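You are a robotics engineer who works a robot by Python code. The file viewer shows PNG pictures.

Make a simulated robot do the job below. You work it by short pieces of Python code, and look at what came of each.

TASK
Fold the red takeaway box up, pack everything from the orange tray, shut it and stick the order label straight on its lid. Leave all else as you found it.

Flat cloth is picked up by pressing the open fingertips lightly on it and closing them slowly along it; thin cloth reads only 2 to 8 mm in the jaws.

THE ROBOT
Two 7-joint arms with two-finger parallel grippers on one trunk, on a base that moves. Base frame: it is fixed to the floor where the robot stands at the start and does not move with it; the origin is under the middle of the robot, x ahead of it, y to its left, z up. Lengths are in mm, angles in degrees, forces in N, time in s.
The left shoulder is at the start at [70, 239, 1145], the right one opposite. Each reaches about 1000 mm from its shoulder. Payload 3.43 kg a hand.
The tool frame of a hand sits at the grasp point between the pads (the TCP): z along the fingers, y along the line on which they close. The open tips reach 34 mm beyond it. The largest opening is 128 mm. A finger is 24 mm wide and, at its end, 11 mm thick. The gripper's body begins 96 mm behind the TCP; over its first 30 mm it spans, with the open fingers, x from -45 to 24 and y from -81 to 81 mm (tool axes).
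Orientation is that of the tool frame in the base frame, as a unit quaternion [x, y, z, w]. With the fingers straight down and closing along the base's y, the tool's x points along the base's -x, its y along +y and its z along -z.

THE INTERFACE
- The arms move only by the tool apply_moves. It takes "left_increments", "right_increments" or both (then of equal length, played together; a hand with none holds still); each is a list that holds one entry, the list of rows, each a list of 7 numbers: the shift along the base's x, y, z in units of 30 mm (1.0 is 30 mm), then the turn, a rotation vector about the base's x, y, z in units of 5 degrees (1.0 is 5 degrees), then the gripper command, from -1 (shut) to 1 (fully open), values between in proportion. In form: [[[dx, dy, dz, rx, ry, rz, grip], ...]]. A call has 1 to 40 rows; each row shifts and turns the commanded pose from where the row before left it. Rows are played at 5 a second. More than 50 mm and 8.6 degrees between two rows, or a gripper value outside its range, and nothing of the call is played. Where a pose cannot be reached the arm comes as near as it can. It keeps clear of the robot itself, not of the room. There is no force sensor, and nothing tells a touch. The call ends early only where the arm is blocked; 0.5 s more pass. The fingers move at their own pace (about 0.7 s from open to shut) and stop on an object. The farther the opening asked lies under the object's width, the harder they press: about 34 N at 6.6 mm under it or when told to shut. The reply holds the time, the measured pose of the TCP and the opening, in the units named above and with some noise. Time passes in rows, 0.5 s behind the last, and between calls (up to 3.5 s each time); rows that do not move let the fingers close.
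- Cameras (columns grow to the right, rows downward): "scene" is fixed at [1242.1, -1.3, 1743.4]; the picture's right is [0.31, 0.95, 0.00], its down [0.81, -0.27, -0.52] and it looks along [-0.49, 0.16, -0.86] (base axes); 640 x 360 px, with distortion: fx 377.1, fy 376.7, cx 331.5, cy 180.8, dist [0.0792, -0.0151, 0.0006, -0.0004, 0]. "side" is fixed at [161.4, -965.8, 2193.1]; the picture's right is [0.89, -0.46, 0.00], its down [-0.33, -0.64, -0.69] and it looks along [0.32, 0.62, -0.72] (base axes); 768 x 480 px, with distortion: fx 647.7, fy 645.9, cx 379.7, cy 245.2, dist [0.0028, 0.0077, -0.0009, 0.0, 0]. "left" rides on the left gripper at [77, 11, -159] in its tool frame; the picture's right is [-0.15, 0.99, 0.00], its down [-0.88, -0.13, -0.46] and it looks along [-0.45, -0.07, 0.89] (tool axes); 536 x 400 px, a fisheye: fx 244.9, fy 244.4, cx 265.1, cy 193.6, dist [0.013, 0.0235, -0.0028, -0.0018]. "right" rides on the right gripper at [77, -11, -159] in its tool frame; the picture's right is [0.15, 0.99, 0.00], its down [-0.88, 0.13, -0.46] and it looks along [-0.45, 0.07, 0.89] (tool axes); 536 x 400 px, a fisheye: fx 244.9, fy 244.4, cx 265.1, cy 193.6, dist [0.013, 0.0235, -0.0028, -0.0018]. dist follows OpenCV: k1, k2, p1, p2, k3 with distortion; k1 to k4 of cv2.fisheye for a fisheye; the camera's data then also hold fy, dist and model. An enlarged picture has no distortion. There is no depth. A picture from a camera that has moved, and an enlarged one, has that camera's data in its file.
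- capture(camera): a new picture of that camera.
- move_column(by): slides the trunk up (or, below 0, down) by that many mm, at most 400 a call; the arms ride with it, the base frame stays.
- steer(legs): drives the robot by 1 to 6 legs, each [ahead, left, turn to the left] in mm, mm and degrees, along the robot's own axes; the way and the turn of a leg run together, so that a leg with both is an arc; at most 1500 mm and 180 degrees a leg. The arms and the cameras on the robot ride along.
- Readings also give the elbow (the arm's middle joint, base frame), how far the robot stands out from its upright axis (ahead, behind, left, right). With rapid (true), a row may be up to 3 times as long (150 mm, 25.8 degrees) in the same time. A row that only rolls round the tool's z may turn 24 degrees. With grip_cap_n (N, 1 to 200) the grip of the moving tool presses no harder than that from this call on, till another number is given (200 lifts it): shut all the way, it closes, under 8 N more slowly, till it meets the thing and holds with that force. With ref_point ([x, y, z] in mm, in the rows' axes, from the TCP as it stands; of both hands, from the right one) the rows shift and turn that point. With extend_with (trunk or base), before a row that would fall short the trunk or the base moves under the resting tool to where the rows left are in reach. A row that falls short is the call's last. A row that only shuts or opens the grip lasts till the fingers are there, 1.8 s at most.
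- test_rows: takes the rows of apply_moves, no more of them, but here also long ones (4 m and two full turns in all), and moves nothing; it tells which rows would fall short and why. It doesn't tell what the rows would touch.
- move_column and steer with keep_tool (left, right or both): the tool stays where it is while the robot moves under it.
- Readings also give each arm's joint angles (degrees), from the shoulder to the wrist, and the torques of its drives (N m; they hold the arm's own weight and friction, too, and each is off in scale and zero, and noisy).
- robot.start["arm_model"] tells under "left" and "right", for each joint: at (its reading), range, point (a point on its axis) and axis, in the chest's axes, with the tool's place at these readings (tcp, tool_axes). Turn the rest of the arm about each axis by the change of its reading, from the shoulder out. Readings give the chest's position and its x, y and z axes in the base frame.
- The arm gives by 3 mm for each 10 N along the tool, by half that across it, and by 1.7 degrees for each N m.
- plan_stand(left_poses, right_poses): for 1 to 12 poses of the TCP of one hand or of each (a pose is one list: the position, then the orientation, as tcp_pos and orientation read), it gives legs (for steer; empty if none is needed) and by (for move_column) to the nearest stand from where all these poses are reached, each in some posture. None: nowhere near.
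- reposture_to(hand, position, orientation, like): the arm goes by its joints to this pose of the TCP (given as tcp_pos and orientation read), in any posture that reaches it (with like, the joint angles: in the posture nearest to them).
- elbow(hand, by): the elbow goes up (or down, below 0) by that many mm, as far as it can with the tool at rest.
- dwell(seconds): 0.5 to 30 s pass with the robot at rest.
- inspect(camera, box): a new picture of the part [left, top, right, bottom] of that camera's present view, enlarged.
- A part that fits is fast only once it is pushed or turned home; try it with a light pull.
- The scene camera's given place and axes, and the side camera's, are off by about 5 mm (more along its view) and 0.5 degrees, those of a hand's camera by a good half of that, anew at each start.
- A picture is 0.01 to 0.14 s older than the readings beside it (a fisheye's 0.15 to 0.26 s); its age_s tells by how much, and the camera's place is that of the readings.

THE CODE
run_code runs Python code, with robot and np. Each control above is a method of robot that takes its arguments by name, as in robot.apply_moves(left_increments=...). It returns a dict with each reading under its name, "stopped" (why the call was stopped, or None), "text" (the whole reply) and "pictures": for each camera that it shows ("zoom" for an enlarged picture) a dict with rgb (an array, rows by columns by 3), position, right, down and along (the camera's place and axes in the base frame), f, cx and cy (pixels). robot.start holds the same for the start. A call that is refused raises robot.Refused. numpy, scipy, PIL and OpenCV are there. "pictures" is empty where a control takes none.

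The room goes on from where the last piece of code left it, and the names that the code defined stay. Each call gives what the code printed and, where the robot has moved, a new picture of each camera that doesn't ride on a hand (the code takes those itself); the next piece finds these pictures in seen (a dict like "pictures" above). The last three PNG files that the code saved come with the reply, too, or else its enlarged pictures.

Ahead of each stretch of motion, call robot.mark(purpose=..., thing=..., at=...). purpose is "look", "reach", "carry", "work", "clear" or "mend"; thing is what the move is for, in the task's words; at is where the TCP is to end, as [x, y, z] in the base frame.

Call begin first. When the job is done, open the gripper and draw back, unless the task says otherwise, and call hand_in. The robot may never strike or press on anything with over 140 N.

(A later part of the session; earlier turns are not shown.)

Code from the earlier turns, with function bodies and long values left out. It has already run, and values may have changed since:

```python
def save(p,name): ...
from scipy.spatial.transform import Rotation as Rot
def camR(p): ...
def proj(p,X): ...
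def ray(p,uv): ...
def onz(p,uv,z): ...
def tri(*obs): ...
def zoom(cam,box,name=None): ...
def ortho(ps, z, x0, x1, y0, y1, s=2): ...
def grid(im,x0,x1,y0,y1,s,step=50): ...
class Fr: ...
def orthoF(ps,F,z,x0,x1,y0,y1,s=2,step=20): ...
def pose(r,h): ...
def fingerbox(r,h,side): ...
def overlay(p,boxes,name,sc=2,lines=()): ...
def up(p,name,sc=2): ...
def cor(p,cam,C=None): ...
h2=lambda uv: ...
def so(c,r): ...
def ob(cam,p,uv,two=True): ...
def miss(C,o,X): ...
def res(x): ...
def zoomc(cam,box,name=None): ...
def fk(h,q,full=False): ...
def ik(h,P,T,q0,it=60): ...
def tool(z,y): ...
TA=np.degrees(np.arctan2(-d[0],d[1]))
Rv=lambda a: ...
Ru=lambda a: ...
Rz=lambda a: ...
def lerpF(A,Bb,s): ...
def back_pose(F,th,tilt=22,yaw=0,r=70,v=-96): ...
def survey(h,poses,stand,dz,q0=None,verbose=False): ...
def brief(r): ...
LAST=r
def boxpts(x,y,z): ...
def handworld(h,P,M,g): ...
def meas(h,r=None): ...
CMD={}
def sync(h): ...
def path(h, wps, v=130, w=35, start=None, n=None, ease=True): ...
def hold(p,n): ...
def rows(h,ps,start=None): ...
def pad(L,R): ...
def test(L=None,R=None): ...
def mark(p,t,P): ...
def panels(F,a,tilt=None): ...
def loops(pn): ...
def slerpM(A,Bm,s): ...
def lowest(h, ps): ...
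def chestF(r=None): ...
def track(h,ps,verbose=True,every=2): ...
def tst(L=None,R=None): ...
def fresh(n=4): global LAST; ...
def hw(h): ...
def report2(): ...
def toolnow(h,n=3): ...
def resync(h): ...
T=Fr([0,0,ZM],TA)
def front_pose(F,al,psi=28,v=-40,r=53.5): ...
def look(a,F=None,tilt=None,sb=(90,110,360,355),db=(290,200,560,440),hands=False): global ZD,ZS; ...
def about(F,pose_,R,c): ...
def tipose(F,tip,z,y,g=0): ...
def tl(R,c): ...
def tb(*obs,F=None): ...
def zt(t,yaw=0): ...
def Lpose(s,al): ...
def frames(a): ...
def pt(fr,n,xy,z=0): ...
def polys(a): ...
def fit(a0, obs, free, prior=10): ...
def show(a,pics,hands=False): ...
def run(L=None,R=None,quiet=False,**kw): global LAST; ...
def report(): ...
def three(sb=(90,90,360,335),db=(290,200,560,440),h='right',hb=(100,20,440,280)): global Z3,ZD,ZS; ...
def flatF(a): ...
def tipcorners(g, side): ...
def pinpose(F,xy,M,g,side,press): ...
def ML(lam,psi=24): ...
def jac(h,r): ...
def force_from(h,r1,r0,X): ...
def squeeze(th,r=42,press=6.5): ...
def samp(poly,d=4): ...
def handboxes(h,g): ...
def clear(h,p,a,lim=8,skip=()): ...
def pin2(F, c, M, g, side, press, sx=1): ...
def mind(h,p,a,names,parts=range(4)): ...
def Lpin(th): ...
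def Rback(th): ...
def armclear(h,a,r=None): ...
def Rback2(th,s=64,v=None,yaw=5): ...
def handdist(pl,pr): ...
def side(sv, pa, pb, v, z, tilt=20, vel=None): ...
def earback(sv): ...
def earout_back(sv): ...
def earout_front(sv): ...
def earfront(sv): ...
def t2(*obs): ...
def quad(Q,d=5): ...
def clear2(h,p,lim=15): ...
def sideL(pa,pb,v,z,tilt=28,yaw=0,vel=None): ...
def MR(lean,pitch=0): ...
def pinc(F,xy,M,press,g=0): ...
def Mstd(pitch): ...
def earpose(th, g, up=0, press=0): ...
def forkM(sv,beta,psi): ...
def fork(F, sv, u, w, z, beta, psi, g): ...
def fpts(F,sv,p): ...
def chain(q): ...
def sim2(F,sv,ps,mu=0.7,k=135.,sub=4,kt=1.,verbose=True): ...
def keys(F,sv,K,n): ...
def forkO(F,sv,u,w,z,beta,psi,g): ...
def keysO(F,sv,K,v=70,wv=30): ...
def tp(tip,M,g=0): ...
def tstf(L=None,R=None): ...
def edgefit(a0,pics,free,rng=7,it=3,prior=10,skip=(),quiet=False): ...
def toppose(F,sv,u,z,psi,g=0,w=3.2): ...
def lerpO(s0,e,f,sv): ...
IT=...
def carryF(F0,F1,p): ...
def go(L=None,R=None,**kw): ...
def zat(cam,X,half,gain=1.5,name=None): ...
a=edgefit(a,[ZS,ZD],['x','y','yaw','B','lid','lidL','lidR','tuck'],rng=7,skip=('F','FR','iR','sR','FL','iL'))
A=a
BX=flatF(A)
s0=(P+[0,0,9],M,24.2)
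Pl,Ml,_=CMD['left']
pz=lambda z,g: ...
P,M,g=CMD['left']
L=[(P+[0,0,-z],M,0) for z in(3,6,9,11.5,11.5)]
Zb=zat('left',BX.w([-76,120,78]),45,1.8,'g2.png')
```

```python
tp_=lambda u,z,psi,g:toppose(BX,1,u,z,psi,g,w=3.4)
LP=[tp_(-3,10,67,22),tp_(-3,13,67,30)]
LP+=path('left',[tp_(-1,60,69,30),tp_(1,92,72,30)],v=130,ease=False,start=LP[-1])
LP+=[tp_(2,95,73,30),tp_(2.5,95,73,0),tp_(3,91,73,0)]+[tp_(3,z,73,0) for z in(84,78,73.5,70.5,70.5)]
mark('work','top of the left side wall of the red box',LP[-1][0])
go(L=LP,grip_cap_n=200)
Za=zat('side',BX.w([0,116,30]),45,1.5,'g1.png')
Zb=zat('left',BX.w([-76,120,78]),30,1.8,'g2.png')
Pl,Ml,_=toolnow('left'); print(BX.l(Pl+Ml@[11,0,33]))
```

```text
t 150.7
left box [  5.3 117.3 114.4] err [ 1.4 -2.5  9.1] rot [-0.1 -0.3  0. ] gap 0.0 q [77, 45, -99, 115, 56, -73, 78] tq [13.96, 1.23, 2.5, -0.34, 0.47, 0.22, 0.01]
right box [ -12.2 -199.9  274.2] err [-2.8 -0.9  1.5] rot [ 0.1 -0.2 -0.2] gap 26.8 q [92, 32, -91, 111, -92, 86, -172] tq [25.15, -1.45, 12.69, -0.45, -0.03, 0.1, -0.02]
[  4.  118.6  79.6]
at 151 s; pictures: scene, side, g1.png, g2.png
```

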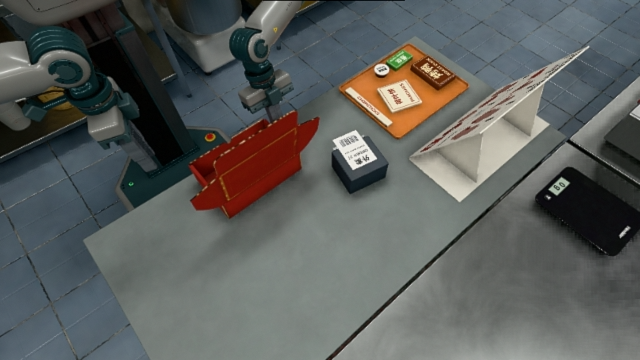

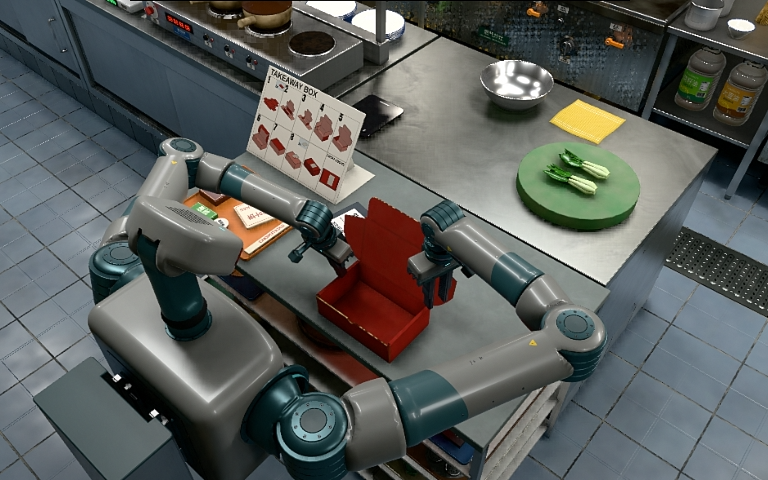

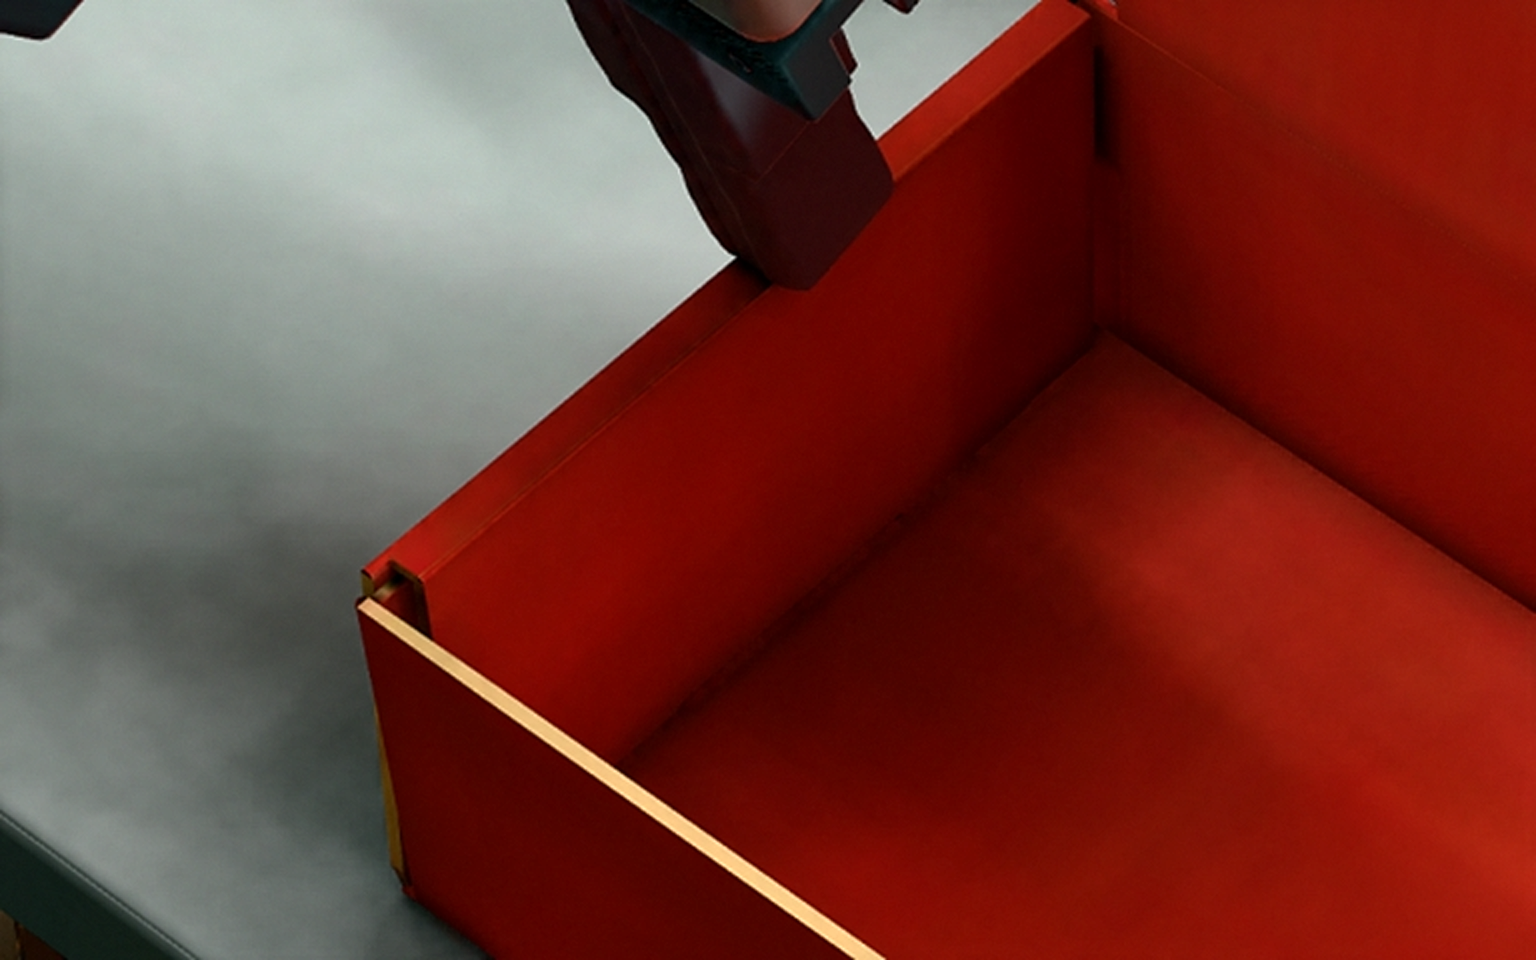

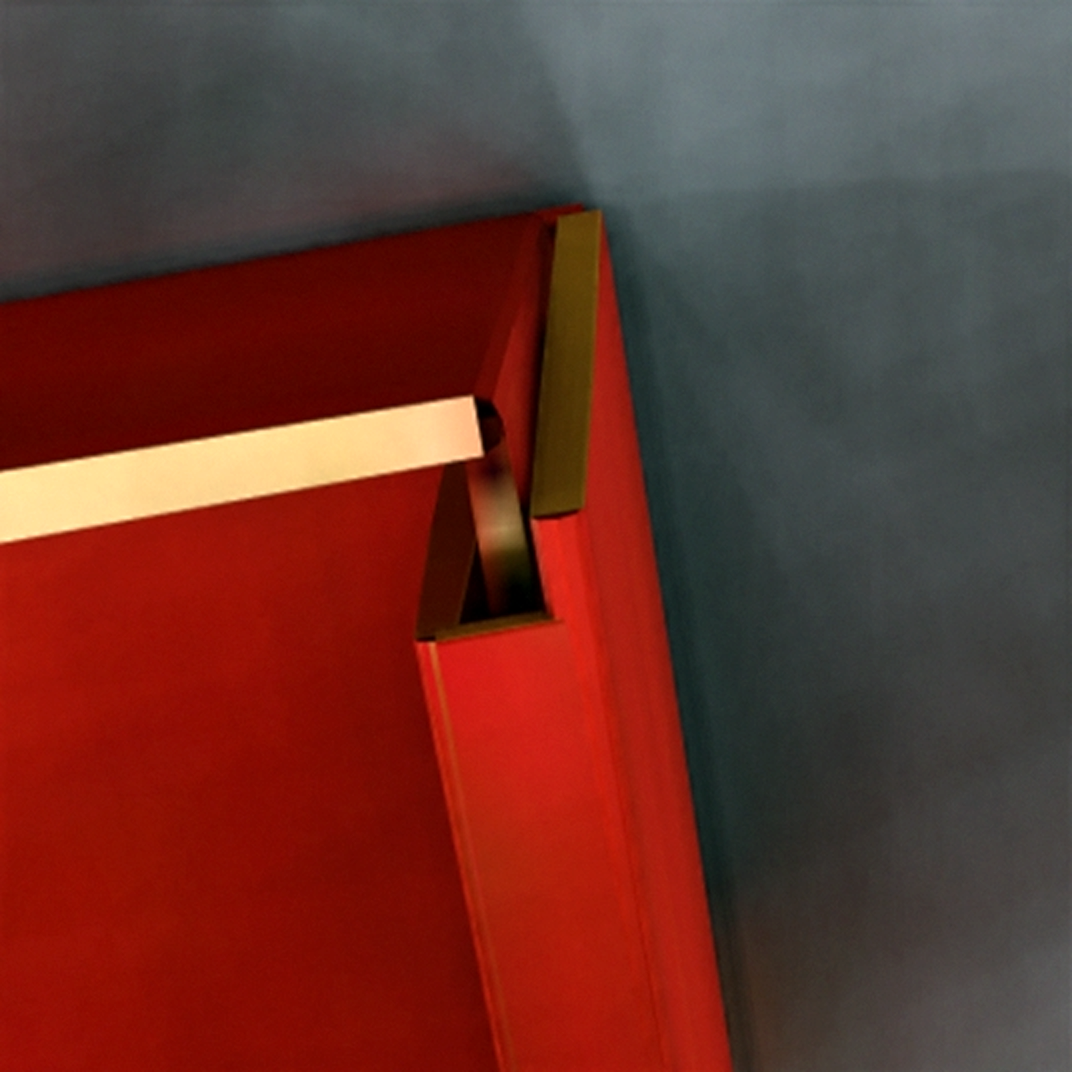

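```python
A=dict(A,sL=90,iL=90,oL=90,oR=90,F=85.5)
def flappose(a,sv,x=105,y=46,g=0,off=0):
    fr=frames(a); n='lidL' if sv>0 else 'lidR'; o=pt(fr,n,(x,y),off); ex=pt(fr,n,(x+1,y),off)-o; ey=pt(fr,n,(x,y+1),off)-o
    z=-ex; M=np.stack([ey,np.cross(z,ey),z],1); return (o-34*z,M,g)
def itempose(F,c,yaw,z,pitch,g):
    M=Rz(yaw)@Mstd(pitch); low=34*M[:,2]+11.5*M[:,0]; mid=28*M[:,2]
    return (F.w([c[0]-mid[0],c[1]-mid[1],z-low[2]]),F.R@M,g)
def ikt(h,poses,dT,q0=None):
    c,Ax=chestF(); q=np.array(q0 if q0 is not None else LAST[h+'_joint angles']); c=c+T.R@np.array(dT,float)
    for nm,p in poses:
        q,err,mg,pts=ik(h,Ax.T@(p[0]-c),Ax.T@p[1],q,80); print(' ',h,nm,np.round(q).astype(int).tolist(),'err',round(err),'margin',round(mg))
    return q
for dT in([15,180,0],[15,180,-80]):
    print(dT)
    ikt('left',[(k,itempose(T,v['c'],v['yaw'],5,12,50)) for k,v in IT.items()]+[('boxR',itempose(BX,(3,-50),0,5,12,50)),('chopin',itempose(BX,(0,0),90,40,0,50))],dT)
    fl=lambda sv:[('f%d l%d'%(f,l),flappose(dict(A,lidL=f,lidR=f,lid=l),sv)) for f,l in((0,-8.5),(45,-8.5),(90,-8.5),(90,20),(90,45))]
    ikt('left',fl(1),dT); ikt('right',[('now',CMD['right'])]+fl(-1),dT)
```

```text
[15, 180, 0]
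  left duck [60, 62, -79, 66, 83, -58, 3] err 0 margin 57
  left pan [56, 58, -75, 85, 72, -63, 8] err 0 margin 52
  left chop [55, 54, -76, 101, 58, -71, 48] err 0 margin 43
  left onion [43, 75, -69, 95, 71, -56, 26] err 0 margin 49
  left sauce [42, 71, -67, 105, 62, -62, 36] err 0 margin 39
  left boxR [63, -1, -91, 82, 52, -85, 85] err 0 margin 22
  left chopin [55, 2, -69, 83, 52, -101, 160] err 0 margin 12
  left f0 l-8 [88, 17, -96, 72, 98, -89, -35] err 0 margin 26
  left f45 l-8 [89, 18, -96, 80, 99, -88, 16] err 0 margin 27
  left f90 l-8 [89, 15, -96, 81, 99, -87, 65] err 0 margin 28
  left f90 l20 [87, 21, -100, 116, 63, -83, 99] err 0 margin 28
  left f90 l45 [67, 19, -102, 129, 19, -104, 107] err 0 margin 11
  right now [95, 54, -96, 115, -90, 83, -172] err 55 margin 0
  right f0 l-8 [84, 34, -87, 79, -89, 95, -172] err 160 margin 0
  right f45 l-8 [88, 36, -94, 87, -84, 91, -172] err 7 margin 0
  right f90 l-8 [91, 34, -100, 89, -81, 86, -125] err 0 margin 29
  right f90 l20 [86, 45, -100, 125, -119, 79, -95] err 0 margin 19
  right f90 l45 [69, 46, -105, 139, -164, 90, -79] err 19 margin 0
[15, 180, -80]
  left duck [67, 66, -80, 73, 83, -65, 6] err 0 margin 50
  left pan [65, 62, -77, 91, 76, -69, 11] err 0 margin 46
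  left chop [65, 57, -80, 107, 65, -76, 50] err 0 margin 37
  left onion [54, 80, -72, 101, 75, -63, 26] err 0 margin 43
  left sauce [53, 76, -70, 111, 69, -68, 37] err 0 margin 33
  left boxR [75, -1, -95, 88, 63, -85, 91] err 0 margin 22
  left chopin [71, 5, -81, 87, 71, -96, 170] err 0 margin 2
  left f0 l-8 [96, 17, -97, 73, 105, -92, -35] err 0 margin 23
  left f45 l-8 [97, 18, -97, 80, 106, -91, 16] err 0 margin 24
  left f90 l-8 [97, 15, -97, 81, 106, -90, 65] err 0 margin 25
  left f90 l20 [98, 21, -100, 118, 74, -82, 99] err 0 margin 26
  left f90 l45 [87, 16, -108, 134, 36, -102, 120] err 0 margin 10
  right now [92, 53, -79, 114, -86, 97, -172] err 56 margin 0
  right f0 l-8 [87, 34, -80, 79, -88, 104, -172] err 156 margin 0
  right f45 l-8 [94, 36, -92, 87, -79, 97, -172] err 5 margin 0
  right f90 l-8 [100, 34, -101, 90, -74, 90, -125] err 0 margin 25
  right f90 l20 [97, 45, -100, 127, -108, 81, -96] err 0 margin 17
  right f90 l45 [80, 46, -104, 144, -154, 94, -78] err 13 margin 0
at 151 s; pictures: none, as the robot has not moved
```

```python
def flappose(a,sv,x=105,y=44,g=0,off=0,tilt=10,back=0):
    fr=frames(a); n='lidL' if sv>0 else 'lidR'; o=pt(fr,n,(x,y),off); ex=pt(fr,n,(x+1,y),off)-o; ey=pt(fr,n,(x,y+1),off)-o
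    t=np.radians(tilt); z=-ex*np.cos(t)+ey*np.sin(t); xx=(ey*np.cos(t)+ex*np.sin(t))*(1 if sv>0 else -1)
    return (o-(34+back)*z,np.stack([xx,np.cross(z,xx),z],1),g)
for sv,h in((1,'left'),(-1,'right')):
    ps=[('f%d l%d'%(f,l),flappose(dict(A,lidL=f,lidR=f,lid=l),sv,g=2.8)) for f,l in((0,-8.5),(45,-8.5),(90,-8.5),(90,20),(90,42))]
    ikt(h,ps,[15,180,0],q0=None if sv>0 else [88,34,-90,85,-89,90,-40])
    print([clear(h,flappose(dict(A,lidL=f,lidR=f,lid=l),sv,g=2.8),dict(A,lidL=f,lidR=f,lid=l),12,skip=('lidL','lidR')) for f,l in((0,-8.5),(45,-8.5),(90,-8.5),(90,42))])
resync('right'); CMD['right']=CMD['right'][:2]+(26.8,)
park=flappose(A,-1,y=58,g=30,back=75)
Pr,Mr,_=CMD['right']; mid=((Pr+park[0])/2+BX.R@[0,-12,12],Rot.from_rotvec([0,0,np.radians(-80)]).as_matrix()@Mr,30)
R=path('right',[mid,park],v=150,w=42)
print(len(R),[clear('right',p,A,25) for p in R])
P,M,g=CMD['left']; hov=itempose(T,IT['sauce']['c'],0,105,12,76); hov0=(hov[0]-T.R@[15,180,0],hov[1],76)
L=[(P+[0,0,14],M,0),(P+[0,0,34],M,0)]; L+=path('left',[(P+T.R@[-15,70,48],slerpM(M,hov[1],.3),20),hov0],v=170,start=L[-1])
print(len(L),tstf(L,R),[clear('left',p,A,10)+clear2('left',p) for p in L])
```

```text
left f0 l-8 [91, 11, -101, 68, 97, -93, -34] err 0 margin 22
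  left f45 l-8 [90, 11, -101, 68, 104, -95, 11] err 0 margin 20
  left f90 l-8 [88, 11, -97, 68, 107, -94, 56] err 0 margin 21
  left f90 l20 [88, 21, -99, 108, 76, -81, 89] err 0 margin 34
  left f90 l42 [78, 20, -103, 125, 41, -93, 108] err 0 margin 19
['house/tuck 11, knob/tuck -1', 'house/tuck 9, knob/tuck -1', 'fing-/tuck 9, house/tuck 1, knob/tuck 4', 'fing-/tuck 9, house/tuck 1, knob/tuck 4']
  right f0 l-8 [94, 28, -106, 78, -83, 90, -42] err 0 margin 25
  right f45 l-8 [94, 28, -107, 77, -76, 92, 2] err 0 margin 23
  right f90 l-8 [93, 28, -105, 77, -70, 91, 46] err 0 margin 24
  right f90 l20 [88, 43, -99, 117, -105, 79, 77] err 0 margin 27
  right f90 l42 [72, 46, -96, 135, -144, 86, 92] err 0 margin 9
['house/tuck 11', 'house/tuck 9', 'fing-/tuck 9, house/tuck 1', 'fing-/tuck 9, house/tuck 1']
21 ['', '', '', '', '', '', '', '', '', '', '', '', '', '', '', '', '', '', '', '', '']
12 every row is in reach ['tip+/oL 4, tip-/oL 5, tip+/sL 4, tip-/sL 4, tip+/iL 5, tip-/iL 4', '', '', '', '', '', '', '', '', '', '', '']
at 151 s; pictures: scene, side
```

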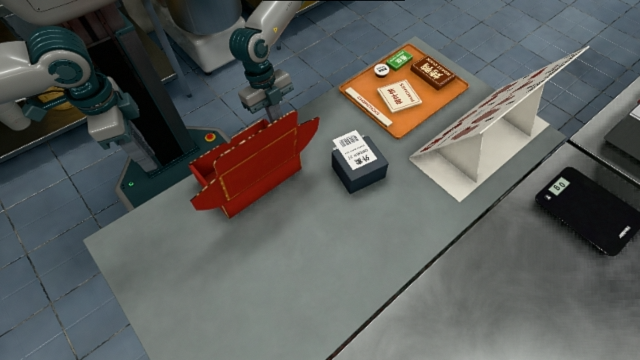

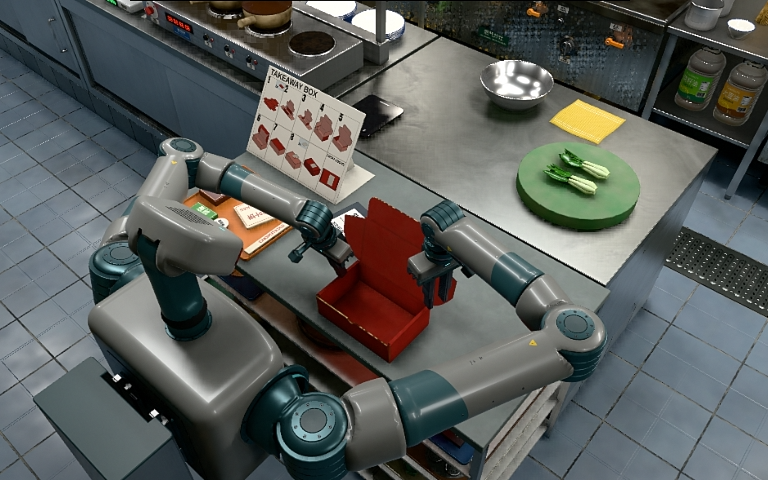

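```python
mark('reach','sauce cup on the orange tray',hov[0])
go(L,R)
LAST=robot.steer(legs=[[15,180,0]],keep_tool='right'); print(LAST['stopped'],LAST['text'][:60],LAST['robot x, y, heading'])
resync('left'); resync('right'); report()
ZS=zoomc('scene',(150,30,470,260)); ZD=zoomc('side',(170,150,460,380)); Z3=zoomc('left',(140,60,400,300))
def itembox(k):
    v=IT[k]; F=Fr(T.w([*v['c'],0]),TA+v['yaw'])
    if k=='sauce': t=np.linspace(0,2*np.pi,30); return [F.w(np.c_[26*np.cos(t),26*np.sin(t),np.full(30,v['top'])])]
    c=np.array([[1,1],[1,-1],[-1,-1],[-1,1],[1,1]])*[v['L']/2,v['W']/2]; return [F.w(np.c_[c,np.full(5,v['top'])])]
IL=sum([itembox(k) for k in IT],[])
overlay(ZS,hw('left')+hw('right'),'g1.png',lines=IL); overlay(ZD,hw('left')+hw('right'),'g2.png',lines=IL); overlay(Z3,[],'g3.png',lines=IL)
```

```text
t 155.6
left box [-59.8 387.2 140.1] err [ 1.3 -0.9 -0.5] rot [-0.2  0.1 -0.1] gap 76.0 q [81, 78, -100, 113, 73, -64, 40] tq [15.74, 4.87, 8.34, 0.99, -0.06, 0.24, 0.06]
right box [ 113.7 -148.1  286.7] err [-0.   2.2 -1.1] rot [0.1 0.4 0.1] gap 29.3 q [94, 8, -94, 61, -83, 102, -37] tq [31.44, -0.68, 10.43, -0.64, -0.02, 0.37, 0.11]
None time_s: 159.9
left_tcp_pos: [369.3, 479.8, 964.7]
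left_orien [71.0, -163.2, 21.9]
left box [-45.3 562.1 142.3] err [-1.5 -0.6  0.3] rot [0.2 0.  0.1] gap 76.0 q [81, 78, -100, 113, 73, -64, 39] tq [15.38, 3.75, 7.78, 1.26, -0.02, 0.27, 0.09]
right box [ 112.2 -153.8  287.3] err [-0.6  0.4  0.4] rot [0.1 0.4 0.1] gap 29.3 q [94, 29, -95, 77, -86, 102, -43] tq [28.8, -0.91, 11.91, -1.05, -0.05, 0.34, -0.03]
at 160 s; pictures: scene, side, g1.png, g2.png, g3.png
```

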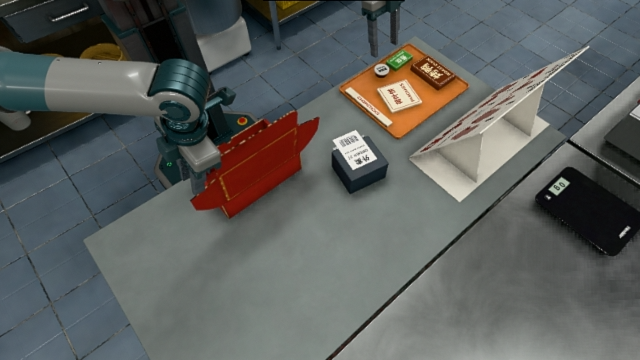

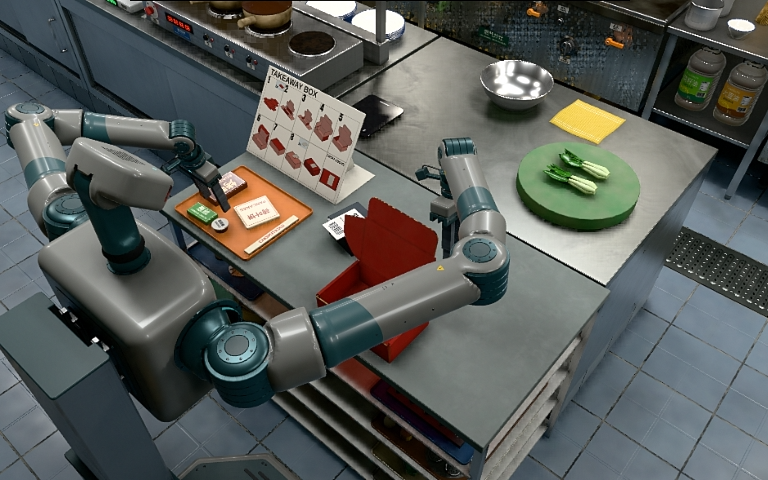

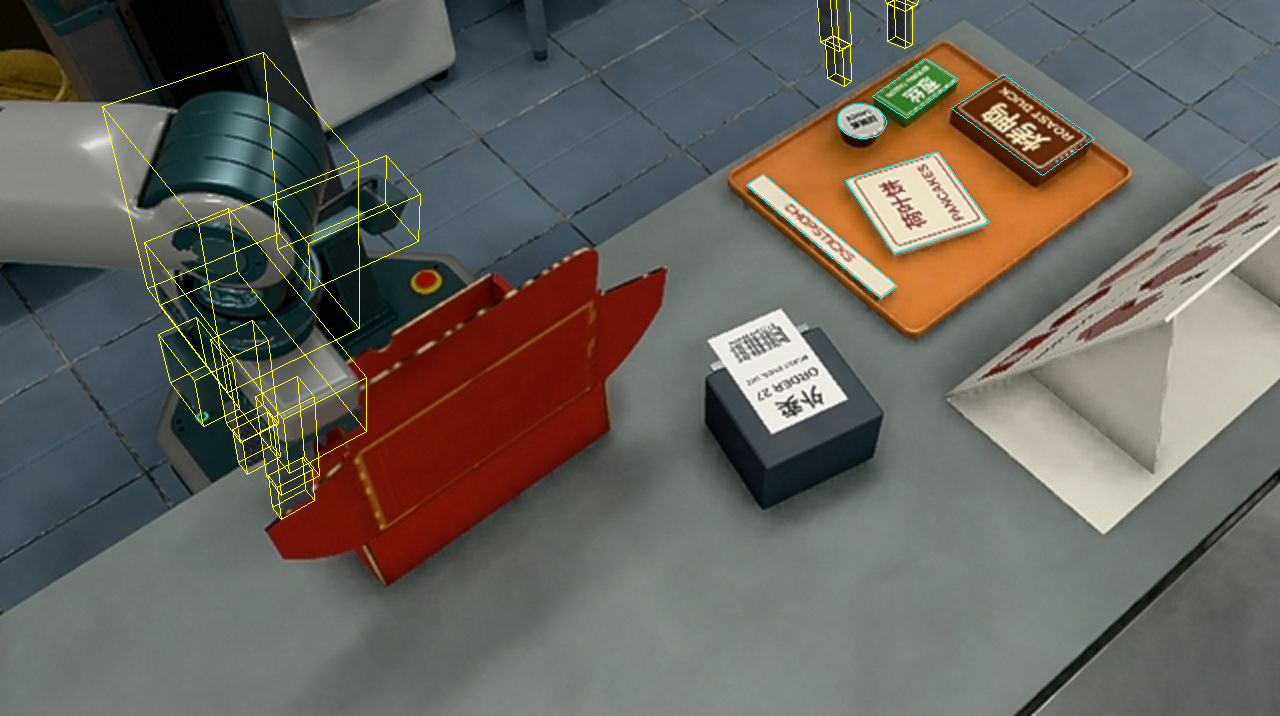

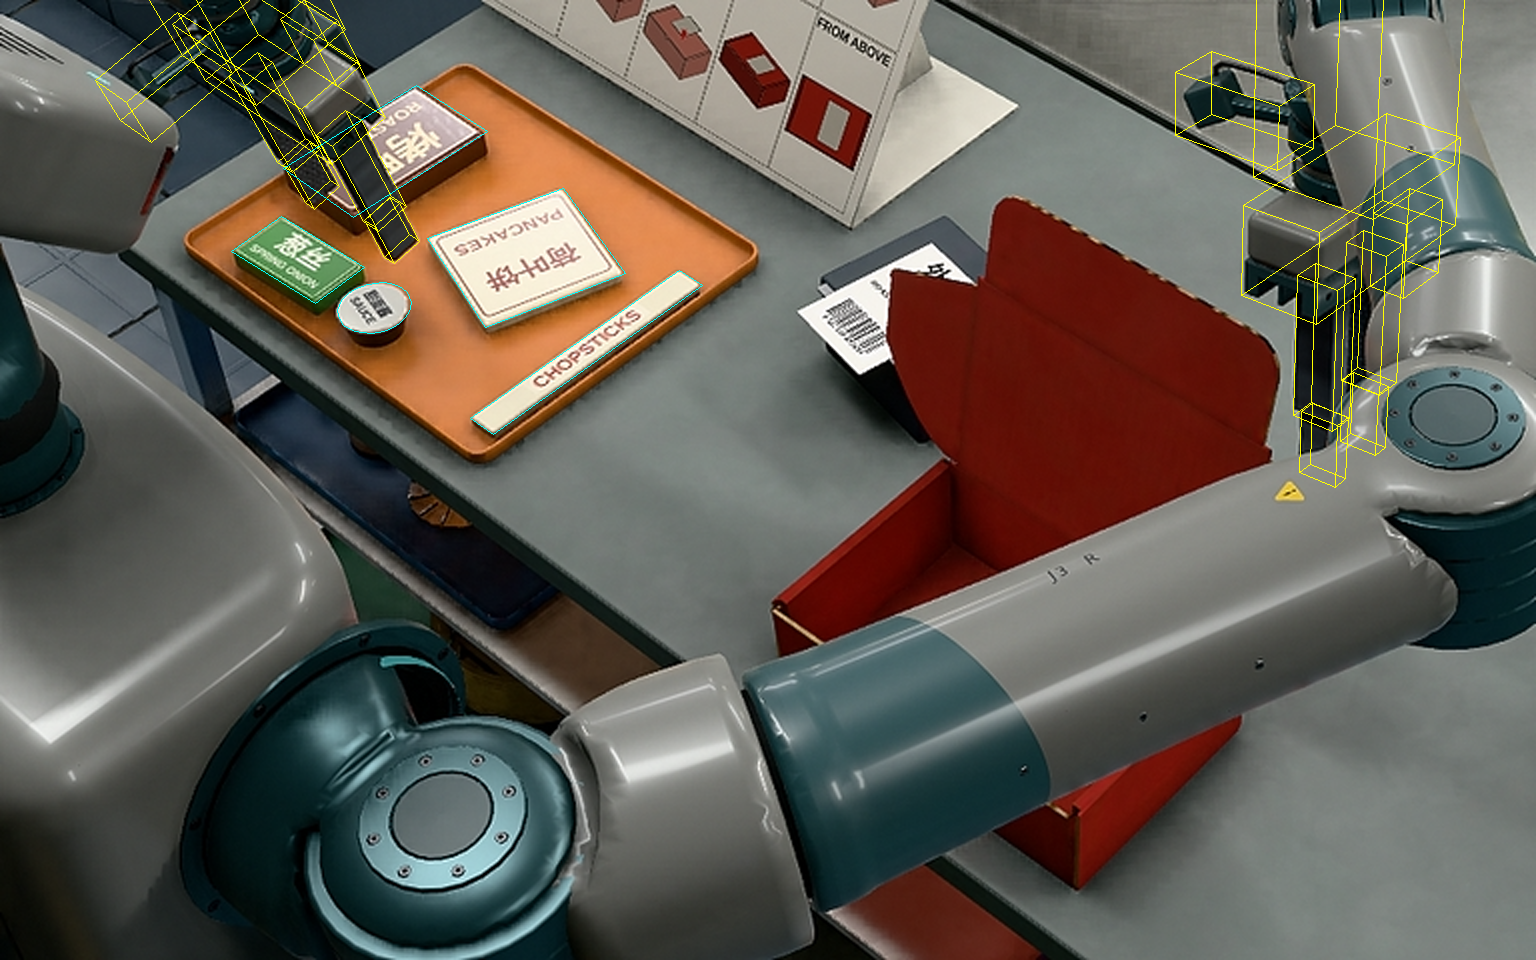

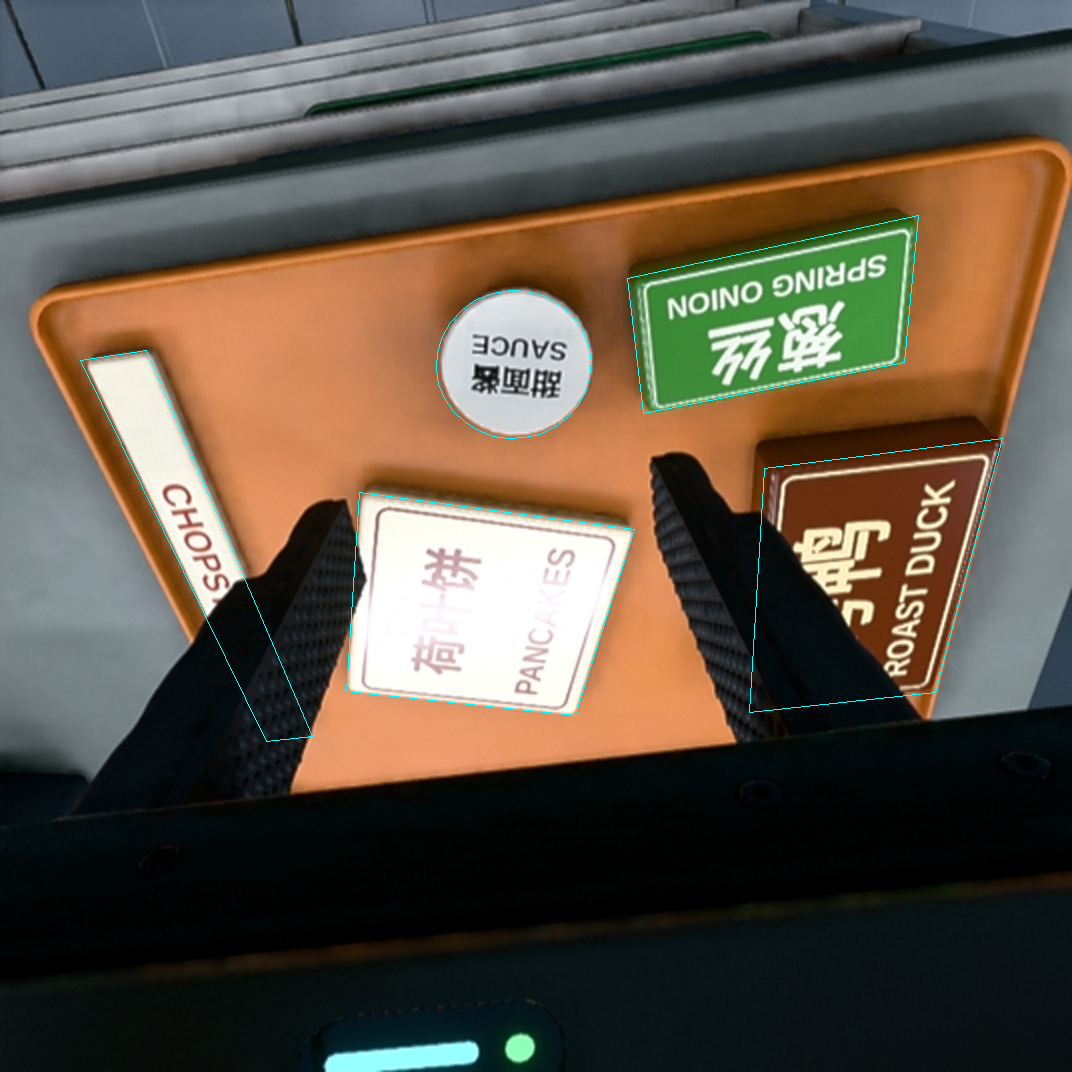

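```python
Z3=zoomc('left',(200,100,360,230)); overlay(Z3,hw('left')[:2],'g1.png',lines=IL)
Pl,Ml,g=toolnow('left'); print(g)
Z4=zoomc('side',(205,200,255,240)); overlay(Z4,[],'g2.png',lines=IL)
```

```text
76.0
at 160 s; pictures: g1.png, g2.png
```

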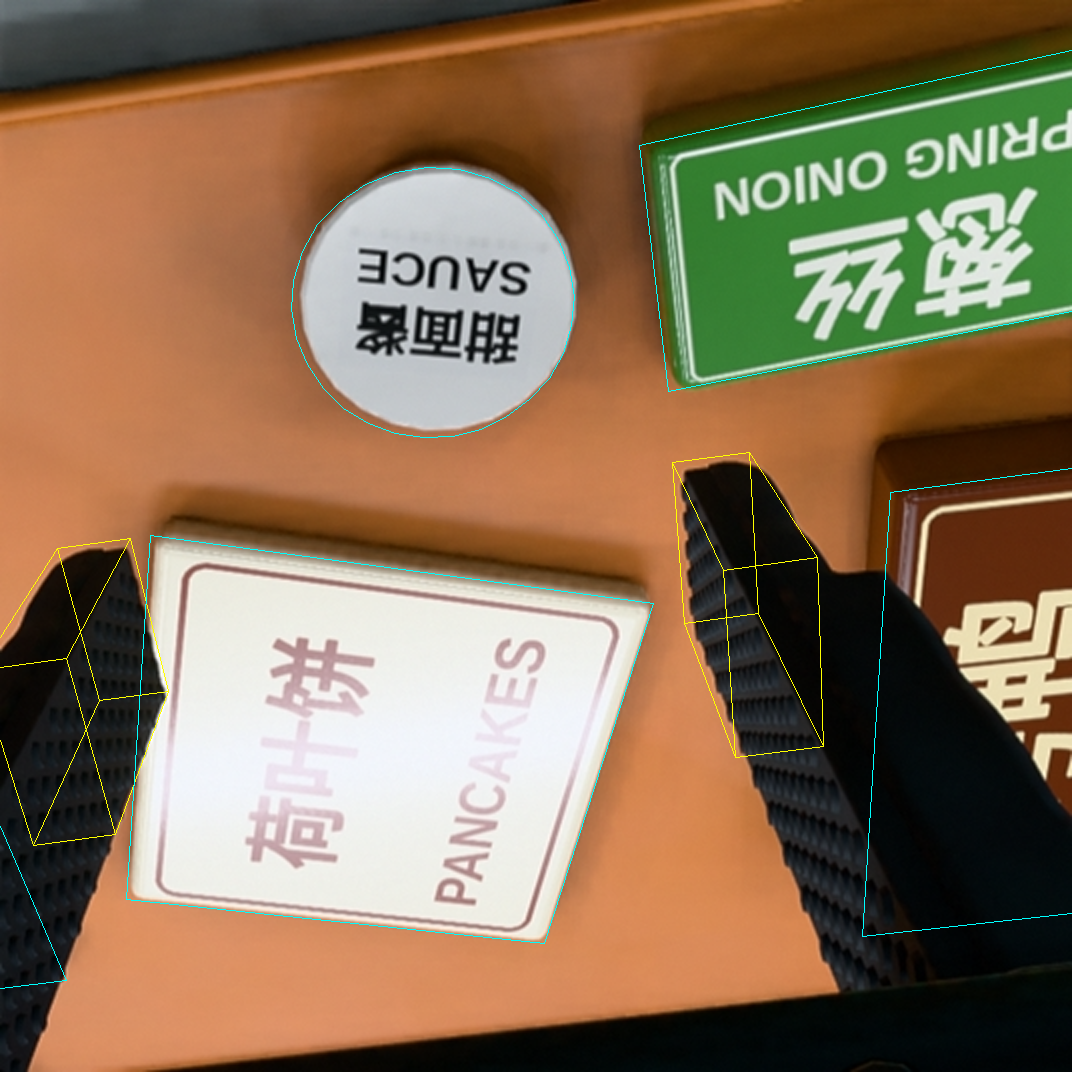

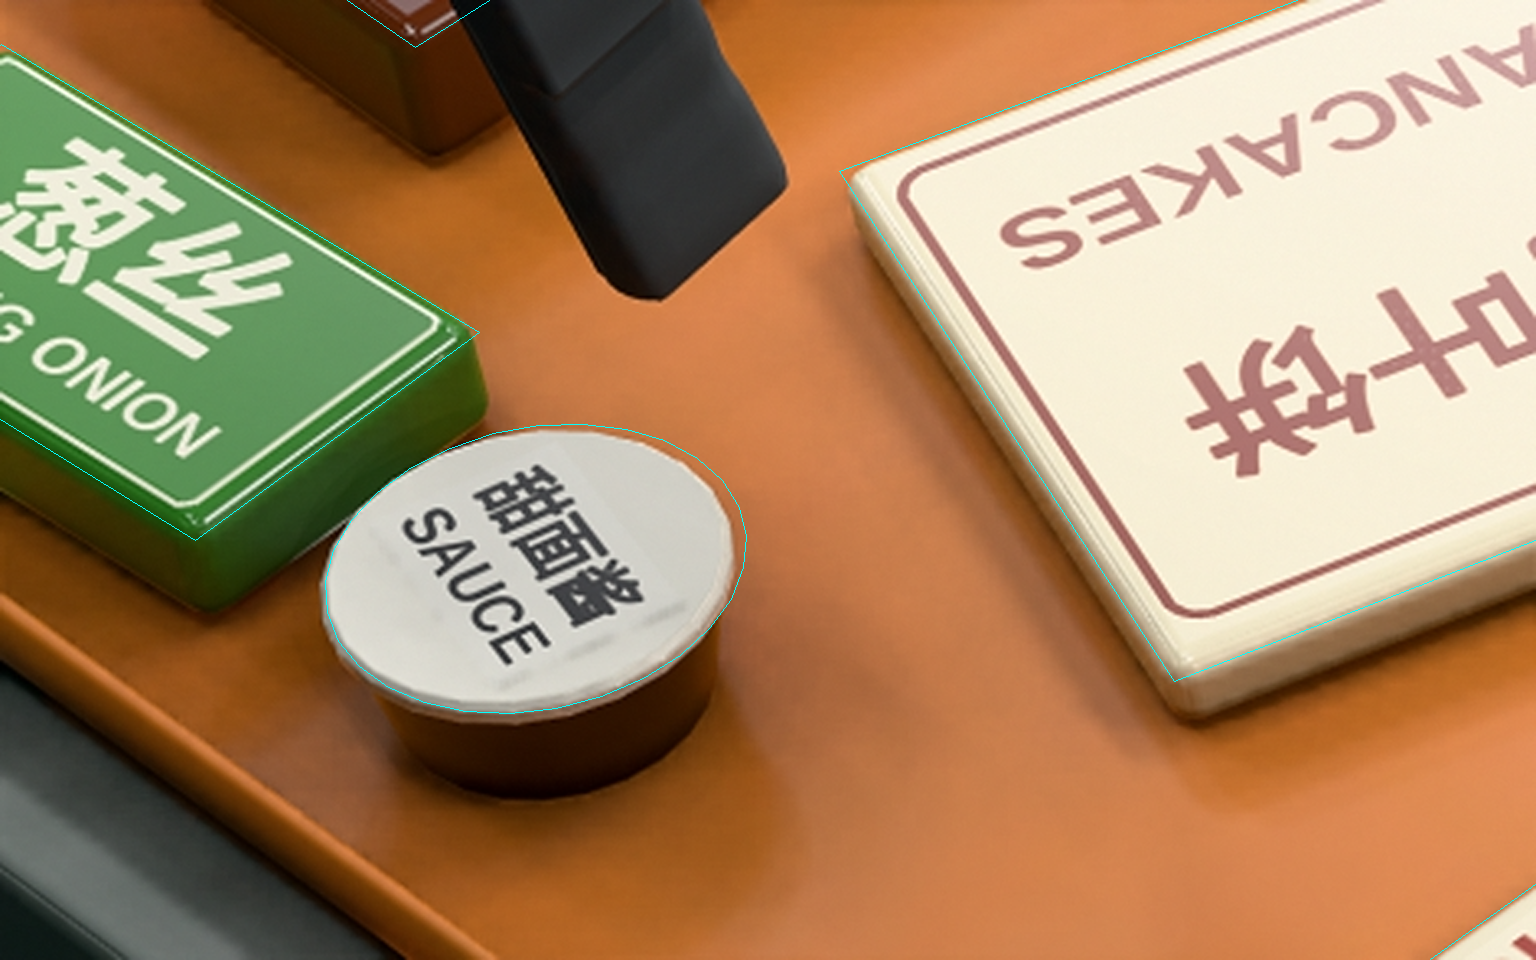

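```python
ZS=zoomc('scene',(150,80,330,260)); ZD=zoomc('side',(290,190,470,380))
a=edgefit(A,[ZS,ZD],['x','y','yaw','B','lid','lidL','lidR','tuck'],rng=7,skip=('F','FR','iR','sR','FL','iL')); A=a; BX=flatF(A)
IT['sauce']['c']=(527.5,312.2)
def upz(p,dz,g=None,v=None): return (p[0]+[0,0,dz],p[1],p[2] if g is None else g)+((v,) if v else ())
gp=itempose(T,IT['sauce']['c'],-52,12.5,8,63)
L=path('left',[upz(gp,38,64),gp+(70,)],v=130,w=40)
L+=[upz(gp,0,0)]
print(len(L))
mark('reach','sauce cup',gp[0]); go(L=L,grip_cap_n=12)
robot.capture(camera='left'); up(zoomc('left',(190,110,350,250)),'g1.png'); up(zoomc('side',(195,190,265,245)),'g2.png')
```

```text
{'x': 569.6, 'y': -256.6, 'yaw': 0.1, 'B': 89.0, 'lid': -8.2, 'lidL': 1.3, 'lidR': -0.2, 'tuck': -0.5} n 408 median miss 0.74
12
t 164.1
left box [-44.1 571.1  48.7] err [-1.  -0.8  0.9] rot [ 0.  -0.1  0.1] gap 49.3 q [74, 72, -104, 98, 83, -54, -24] tq [16.33, 6.03, 7.06, 0.32, 0.06, 0.04, 0.04]
right box [ 112.3 -153.5  286.8] err [-0.2  0.3 -0.1] rot [0.1 0.4 0.1] gap 29.3 q [94, 29, -95, 77, -86, 102, -43] tq [29.04, -1.75, 12.21, -0.75, 0.02, 0.43, 0.1]
at 164 s; pictures: scene, side, g1.png, g2.png
```

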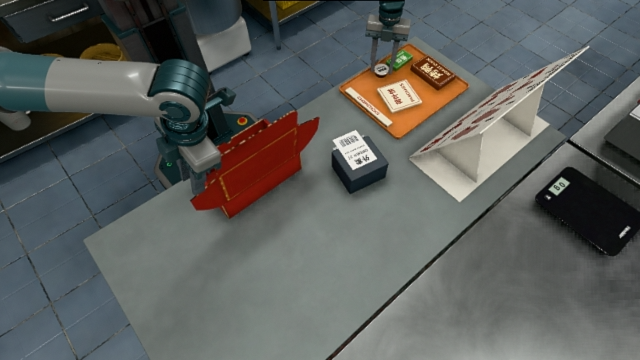

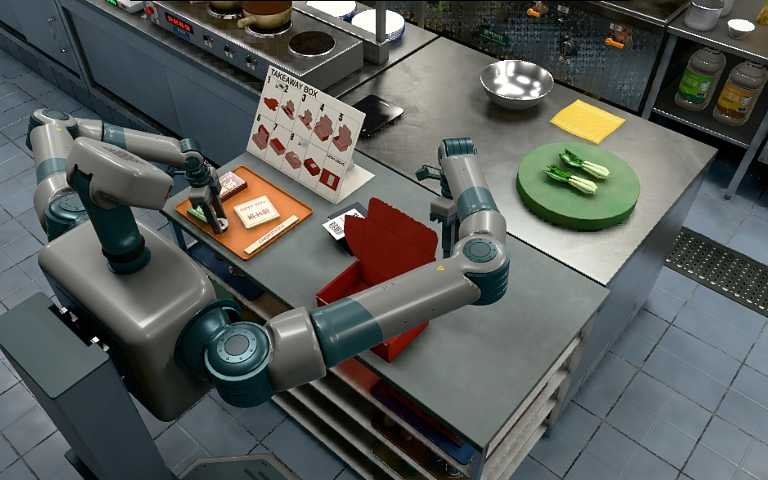

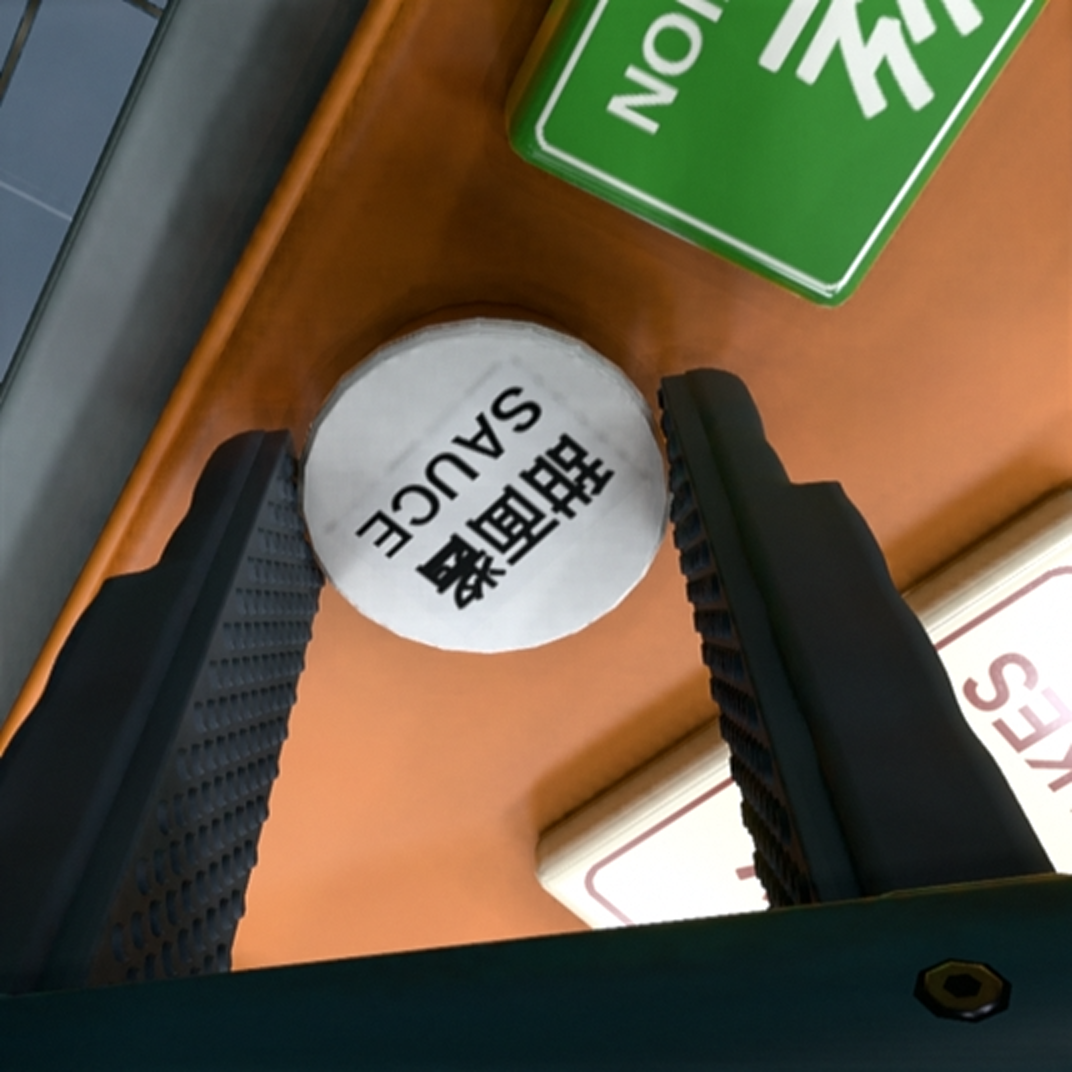

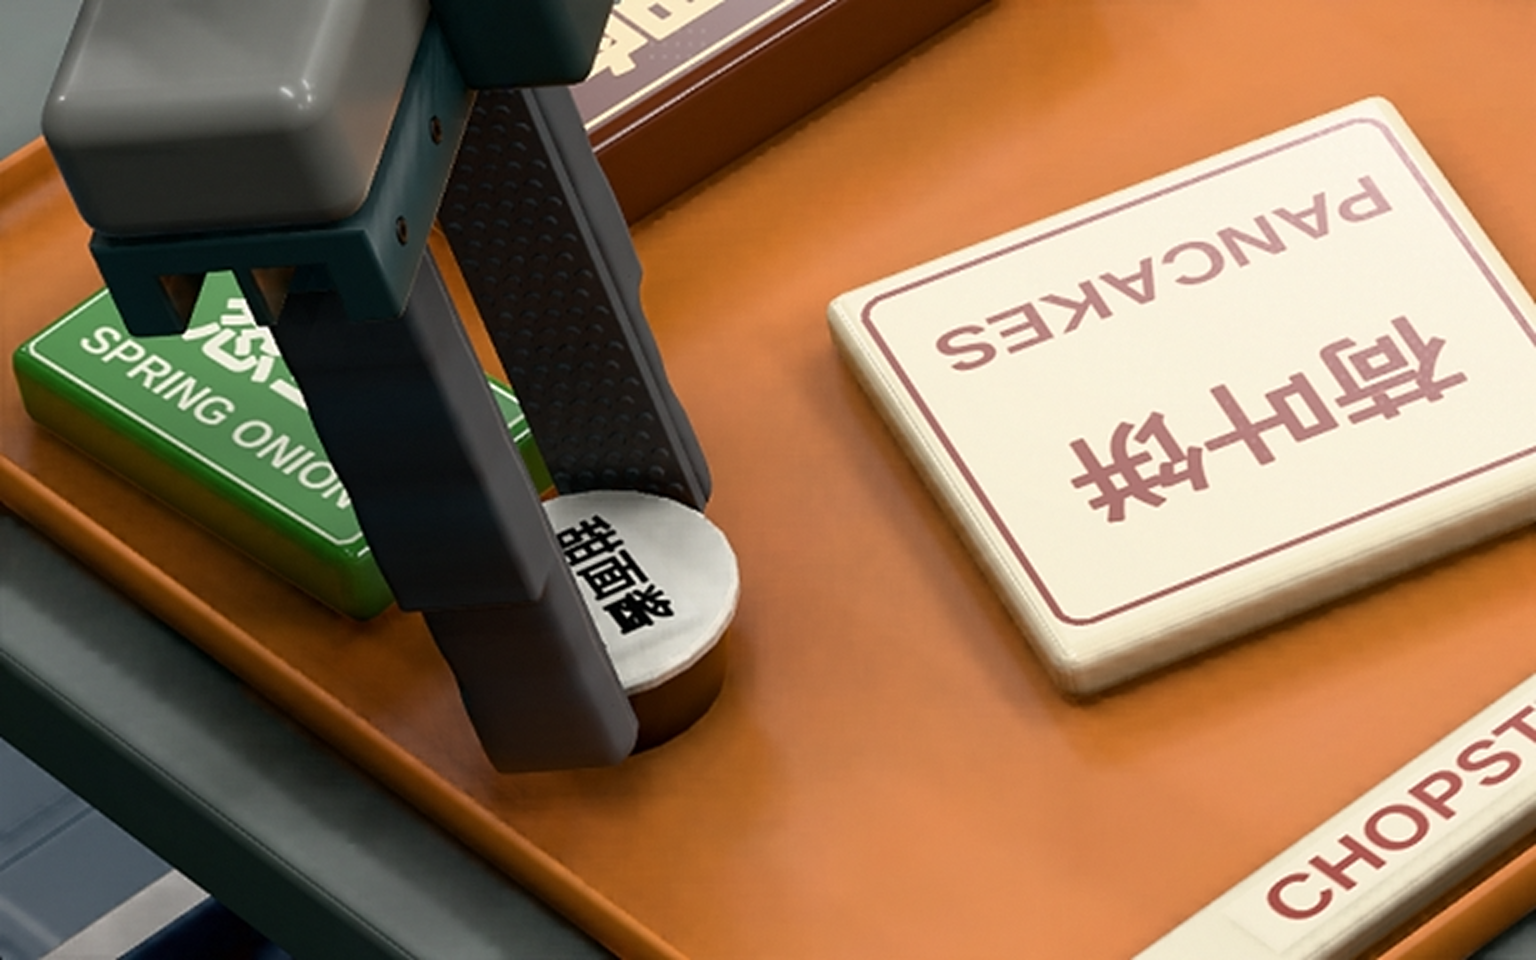

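```python
def carry(pl,h=108,v=230,g=0):
    s=CMD['left']; d=pl[0]-s[0]; d[2]=0; d/=np.linalg.norm(d); zc=max(s[0][2],BX.w([0,0,0])[2]+34+h-12)
    w1=(s[0]+[0,0,35]+d*3,s[1],g,130); w2=(np.r_[(s[0]+d*110)[:2],zc],slerpM(s[1],pl[1],.25),g)
    w3=(np.r_[(pl[0]-d*45)[:2],zc+14],pl[1],g); w4=(np.r_[pl[0][:2],zc-6],pl[1],g,170)
    return path('left',[w1,w2,w3,w4,upz(pl,22,g,150),upz(pl,0,g,60)],v=v,w=40)
def chk(L,a=None,lim=6):
    o=[(i,clear('left',p,a or A,lim)+' '+clear2('left',p,25)) for i,p in enumerate(L)]; print([x for x in o if x[1].strip()], 'hands',min(handdist(p,CMD['right'])[0] for p in L[::4]+L[-1:]))
pl=itempose(BX,(36,56),0,12.3,8,0)
L=carry(pl); print(len(L)); chk([p[:2]+(50,) for p in L])
print(np.round([BX.l(p[0]+34*p[1][:,2]) for p in L[-12:]]).tolist())
mark('carry','sauce cup',pl[0]); go(L=L)
robot.capture(camera='left'); Z3=zoomc('left',(100,40,420,290)); show(A,[Z3])
```

```text
18
[] hands 105
[[-5.0, 340.0, 104.0], [2.0, 291.0, 106.0], [9.0, 243.0, 108.0], [16.0, 197.0, 109.0], [22.0, 154.0, 110.0], [28.0, 115.0, 110.0], [34.0, 76.0, 106.0], [37.0, 56.0, 87.0], [37.0, 56.0, 54.0], [37.0, 56.0, 30.0], [37.0, 56.0, 17.0], [37.0, 56.0, 14.0]]
Traceback (most recent call last):
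  File "code110", line 11, in <module>
    mark('carry','sauce cup',pl[0]); go(L=L)
                                     ~~^^^^^
  File "code95", line 5, in go
    run(L,R,**kw)
    ~~~^^^^^^^^^^
  File "code34", line 11, in run
    LAST=robot.apply_moves(**a); LOG.append({k_:v for k_,v in LAST.items() if k_!='pictures'})
Refused: row 4 steps farther than a row can; nothing moved
at 164 s; pictures: scene, side
```

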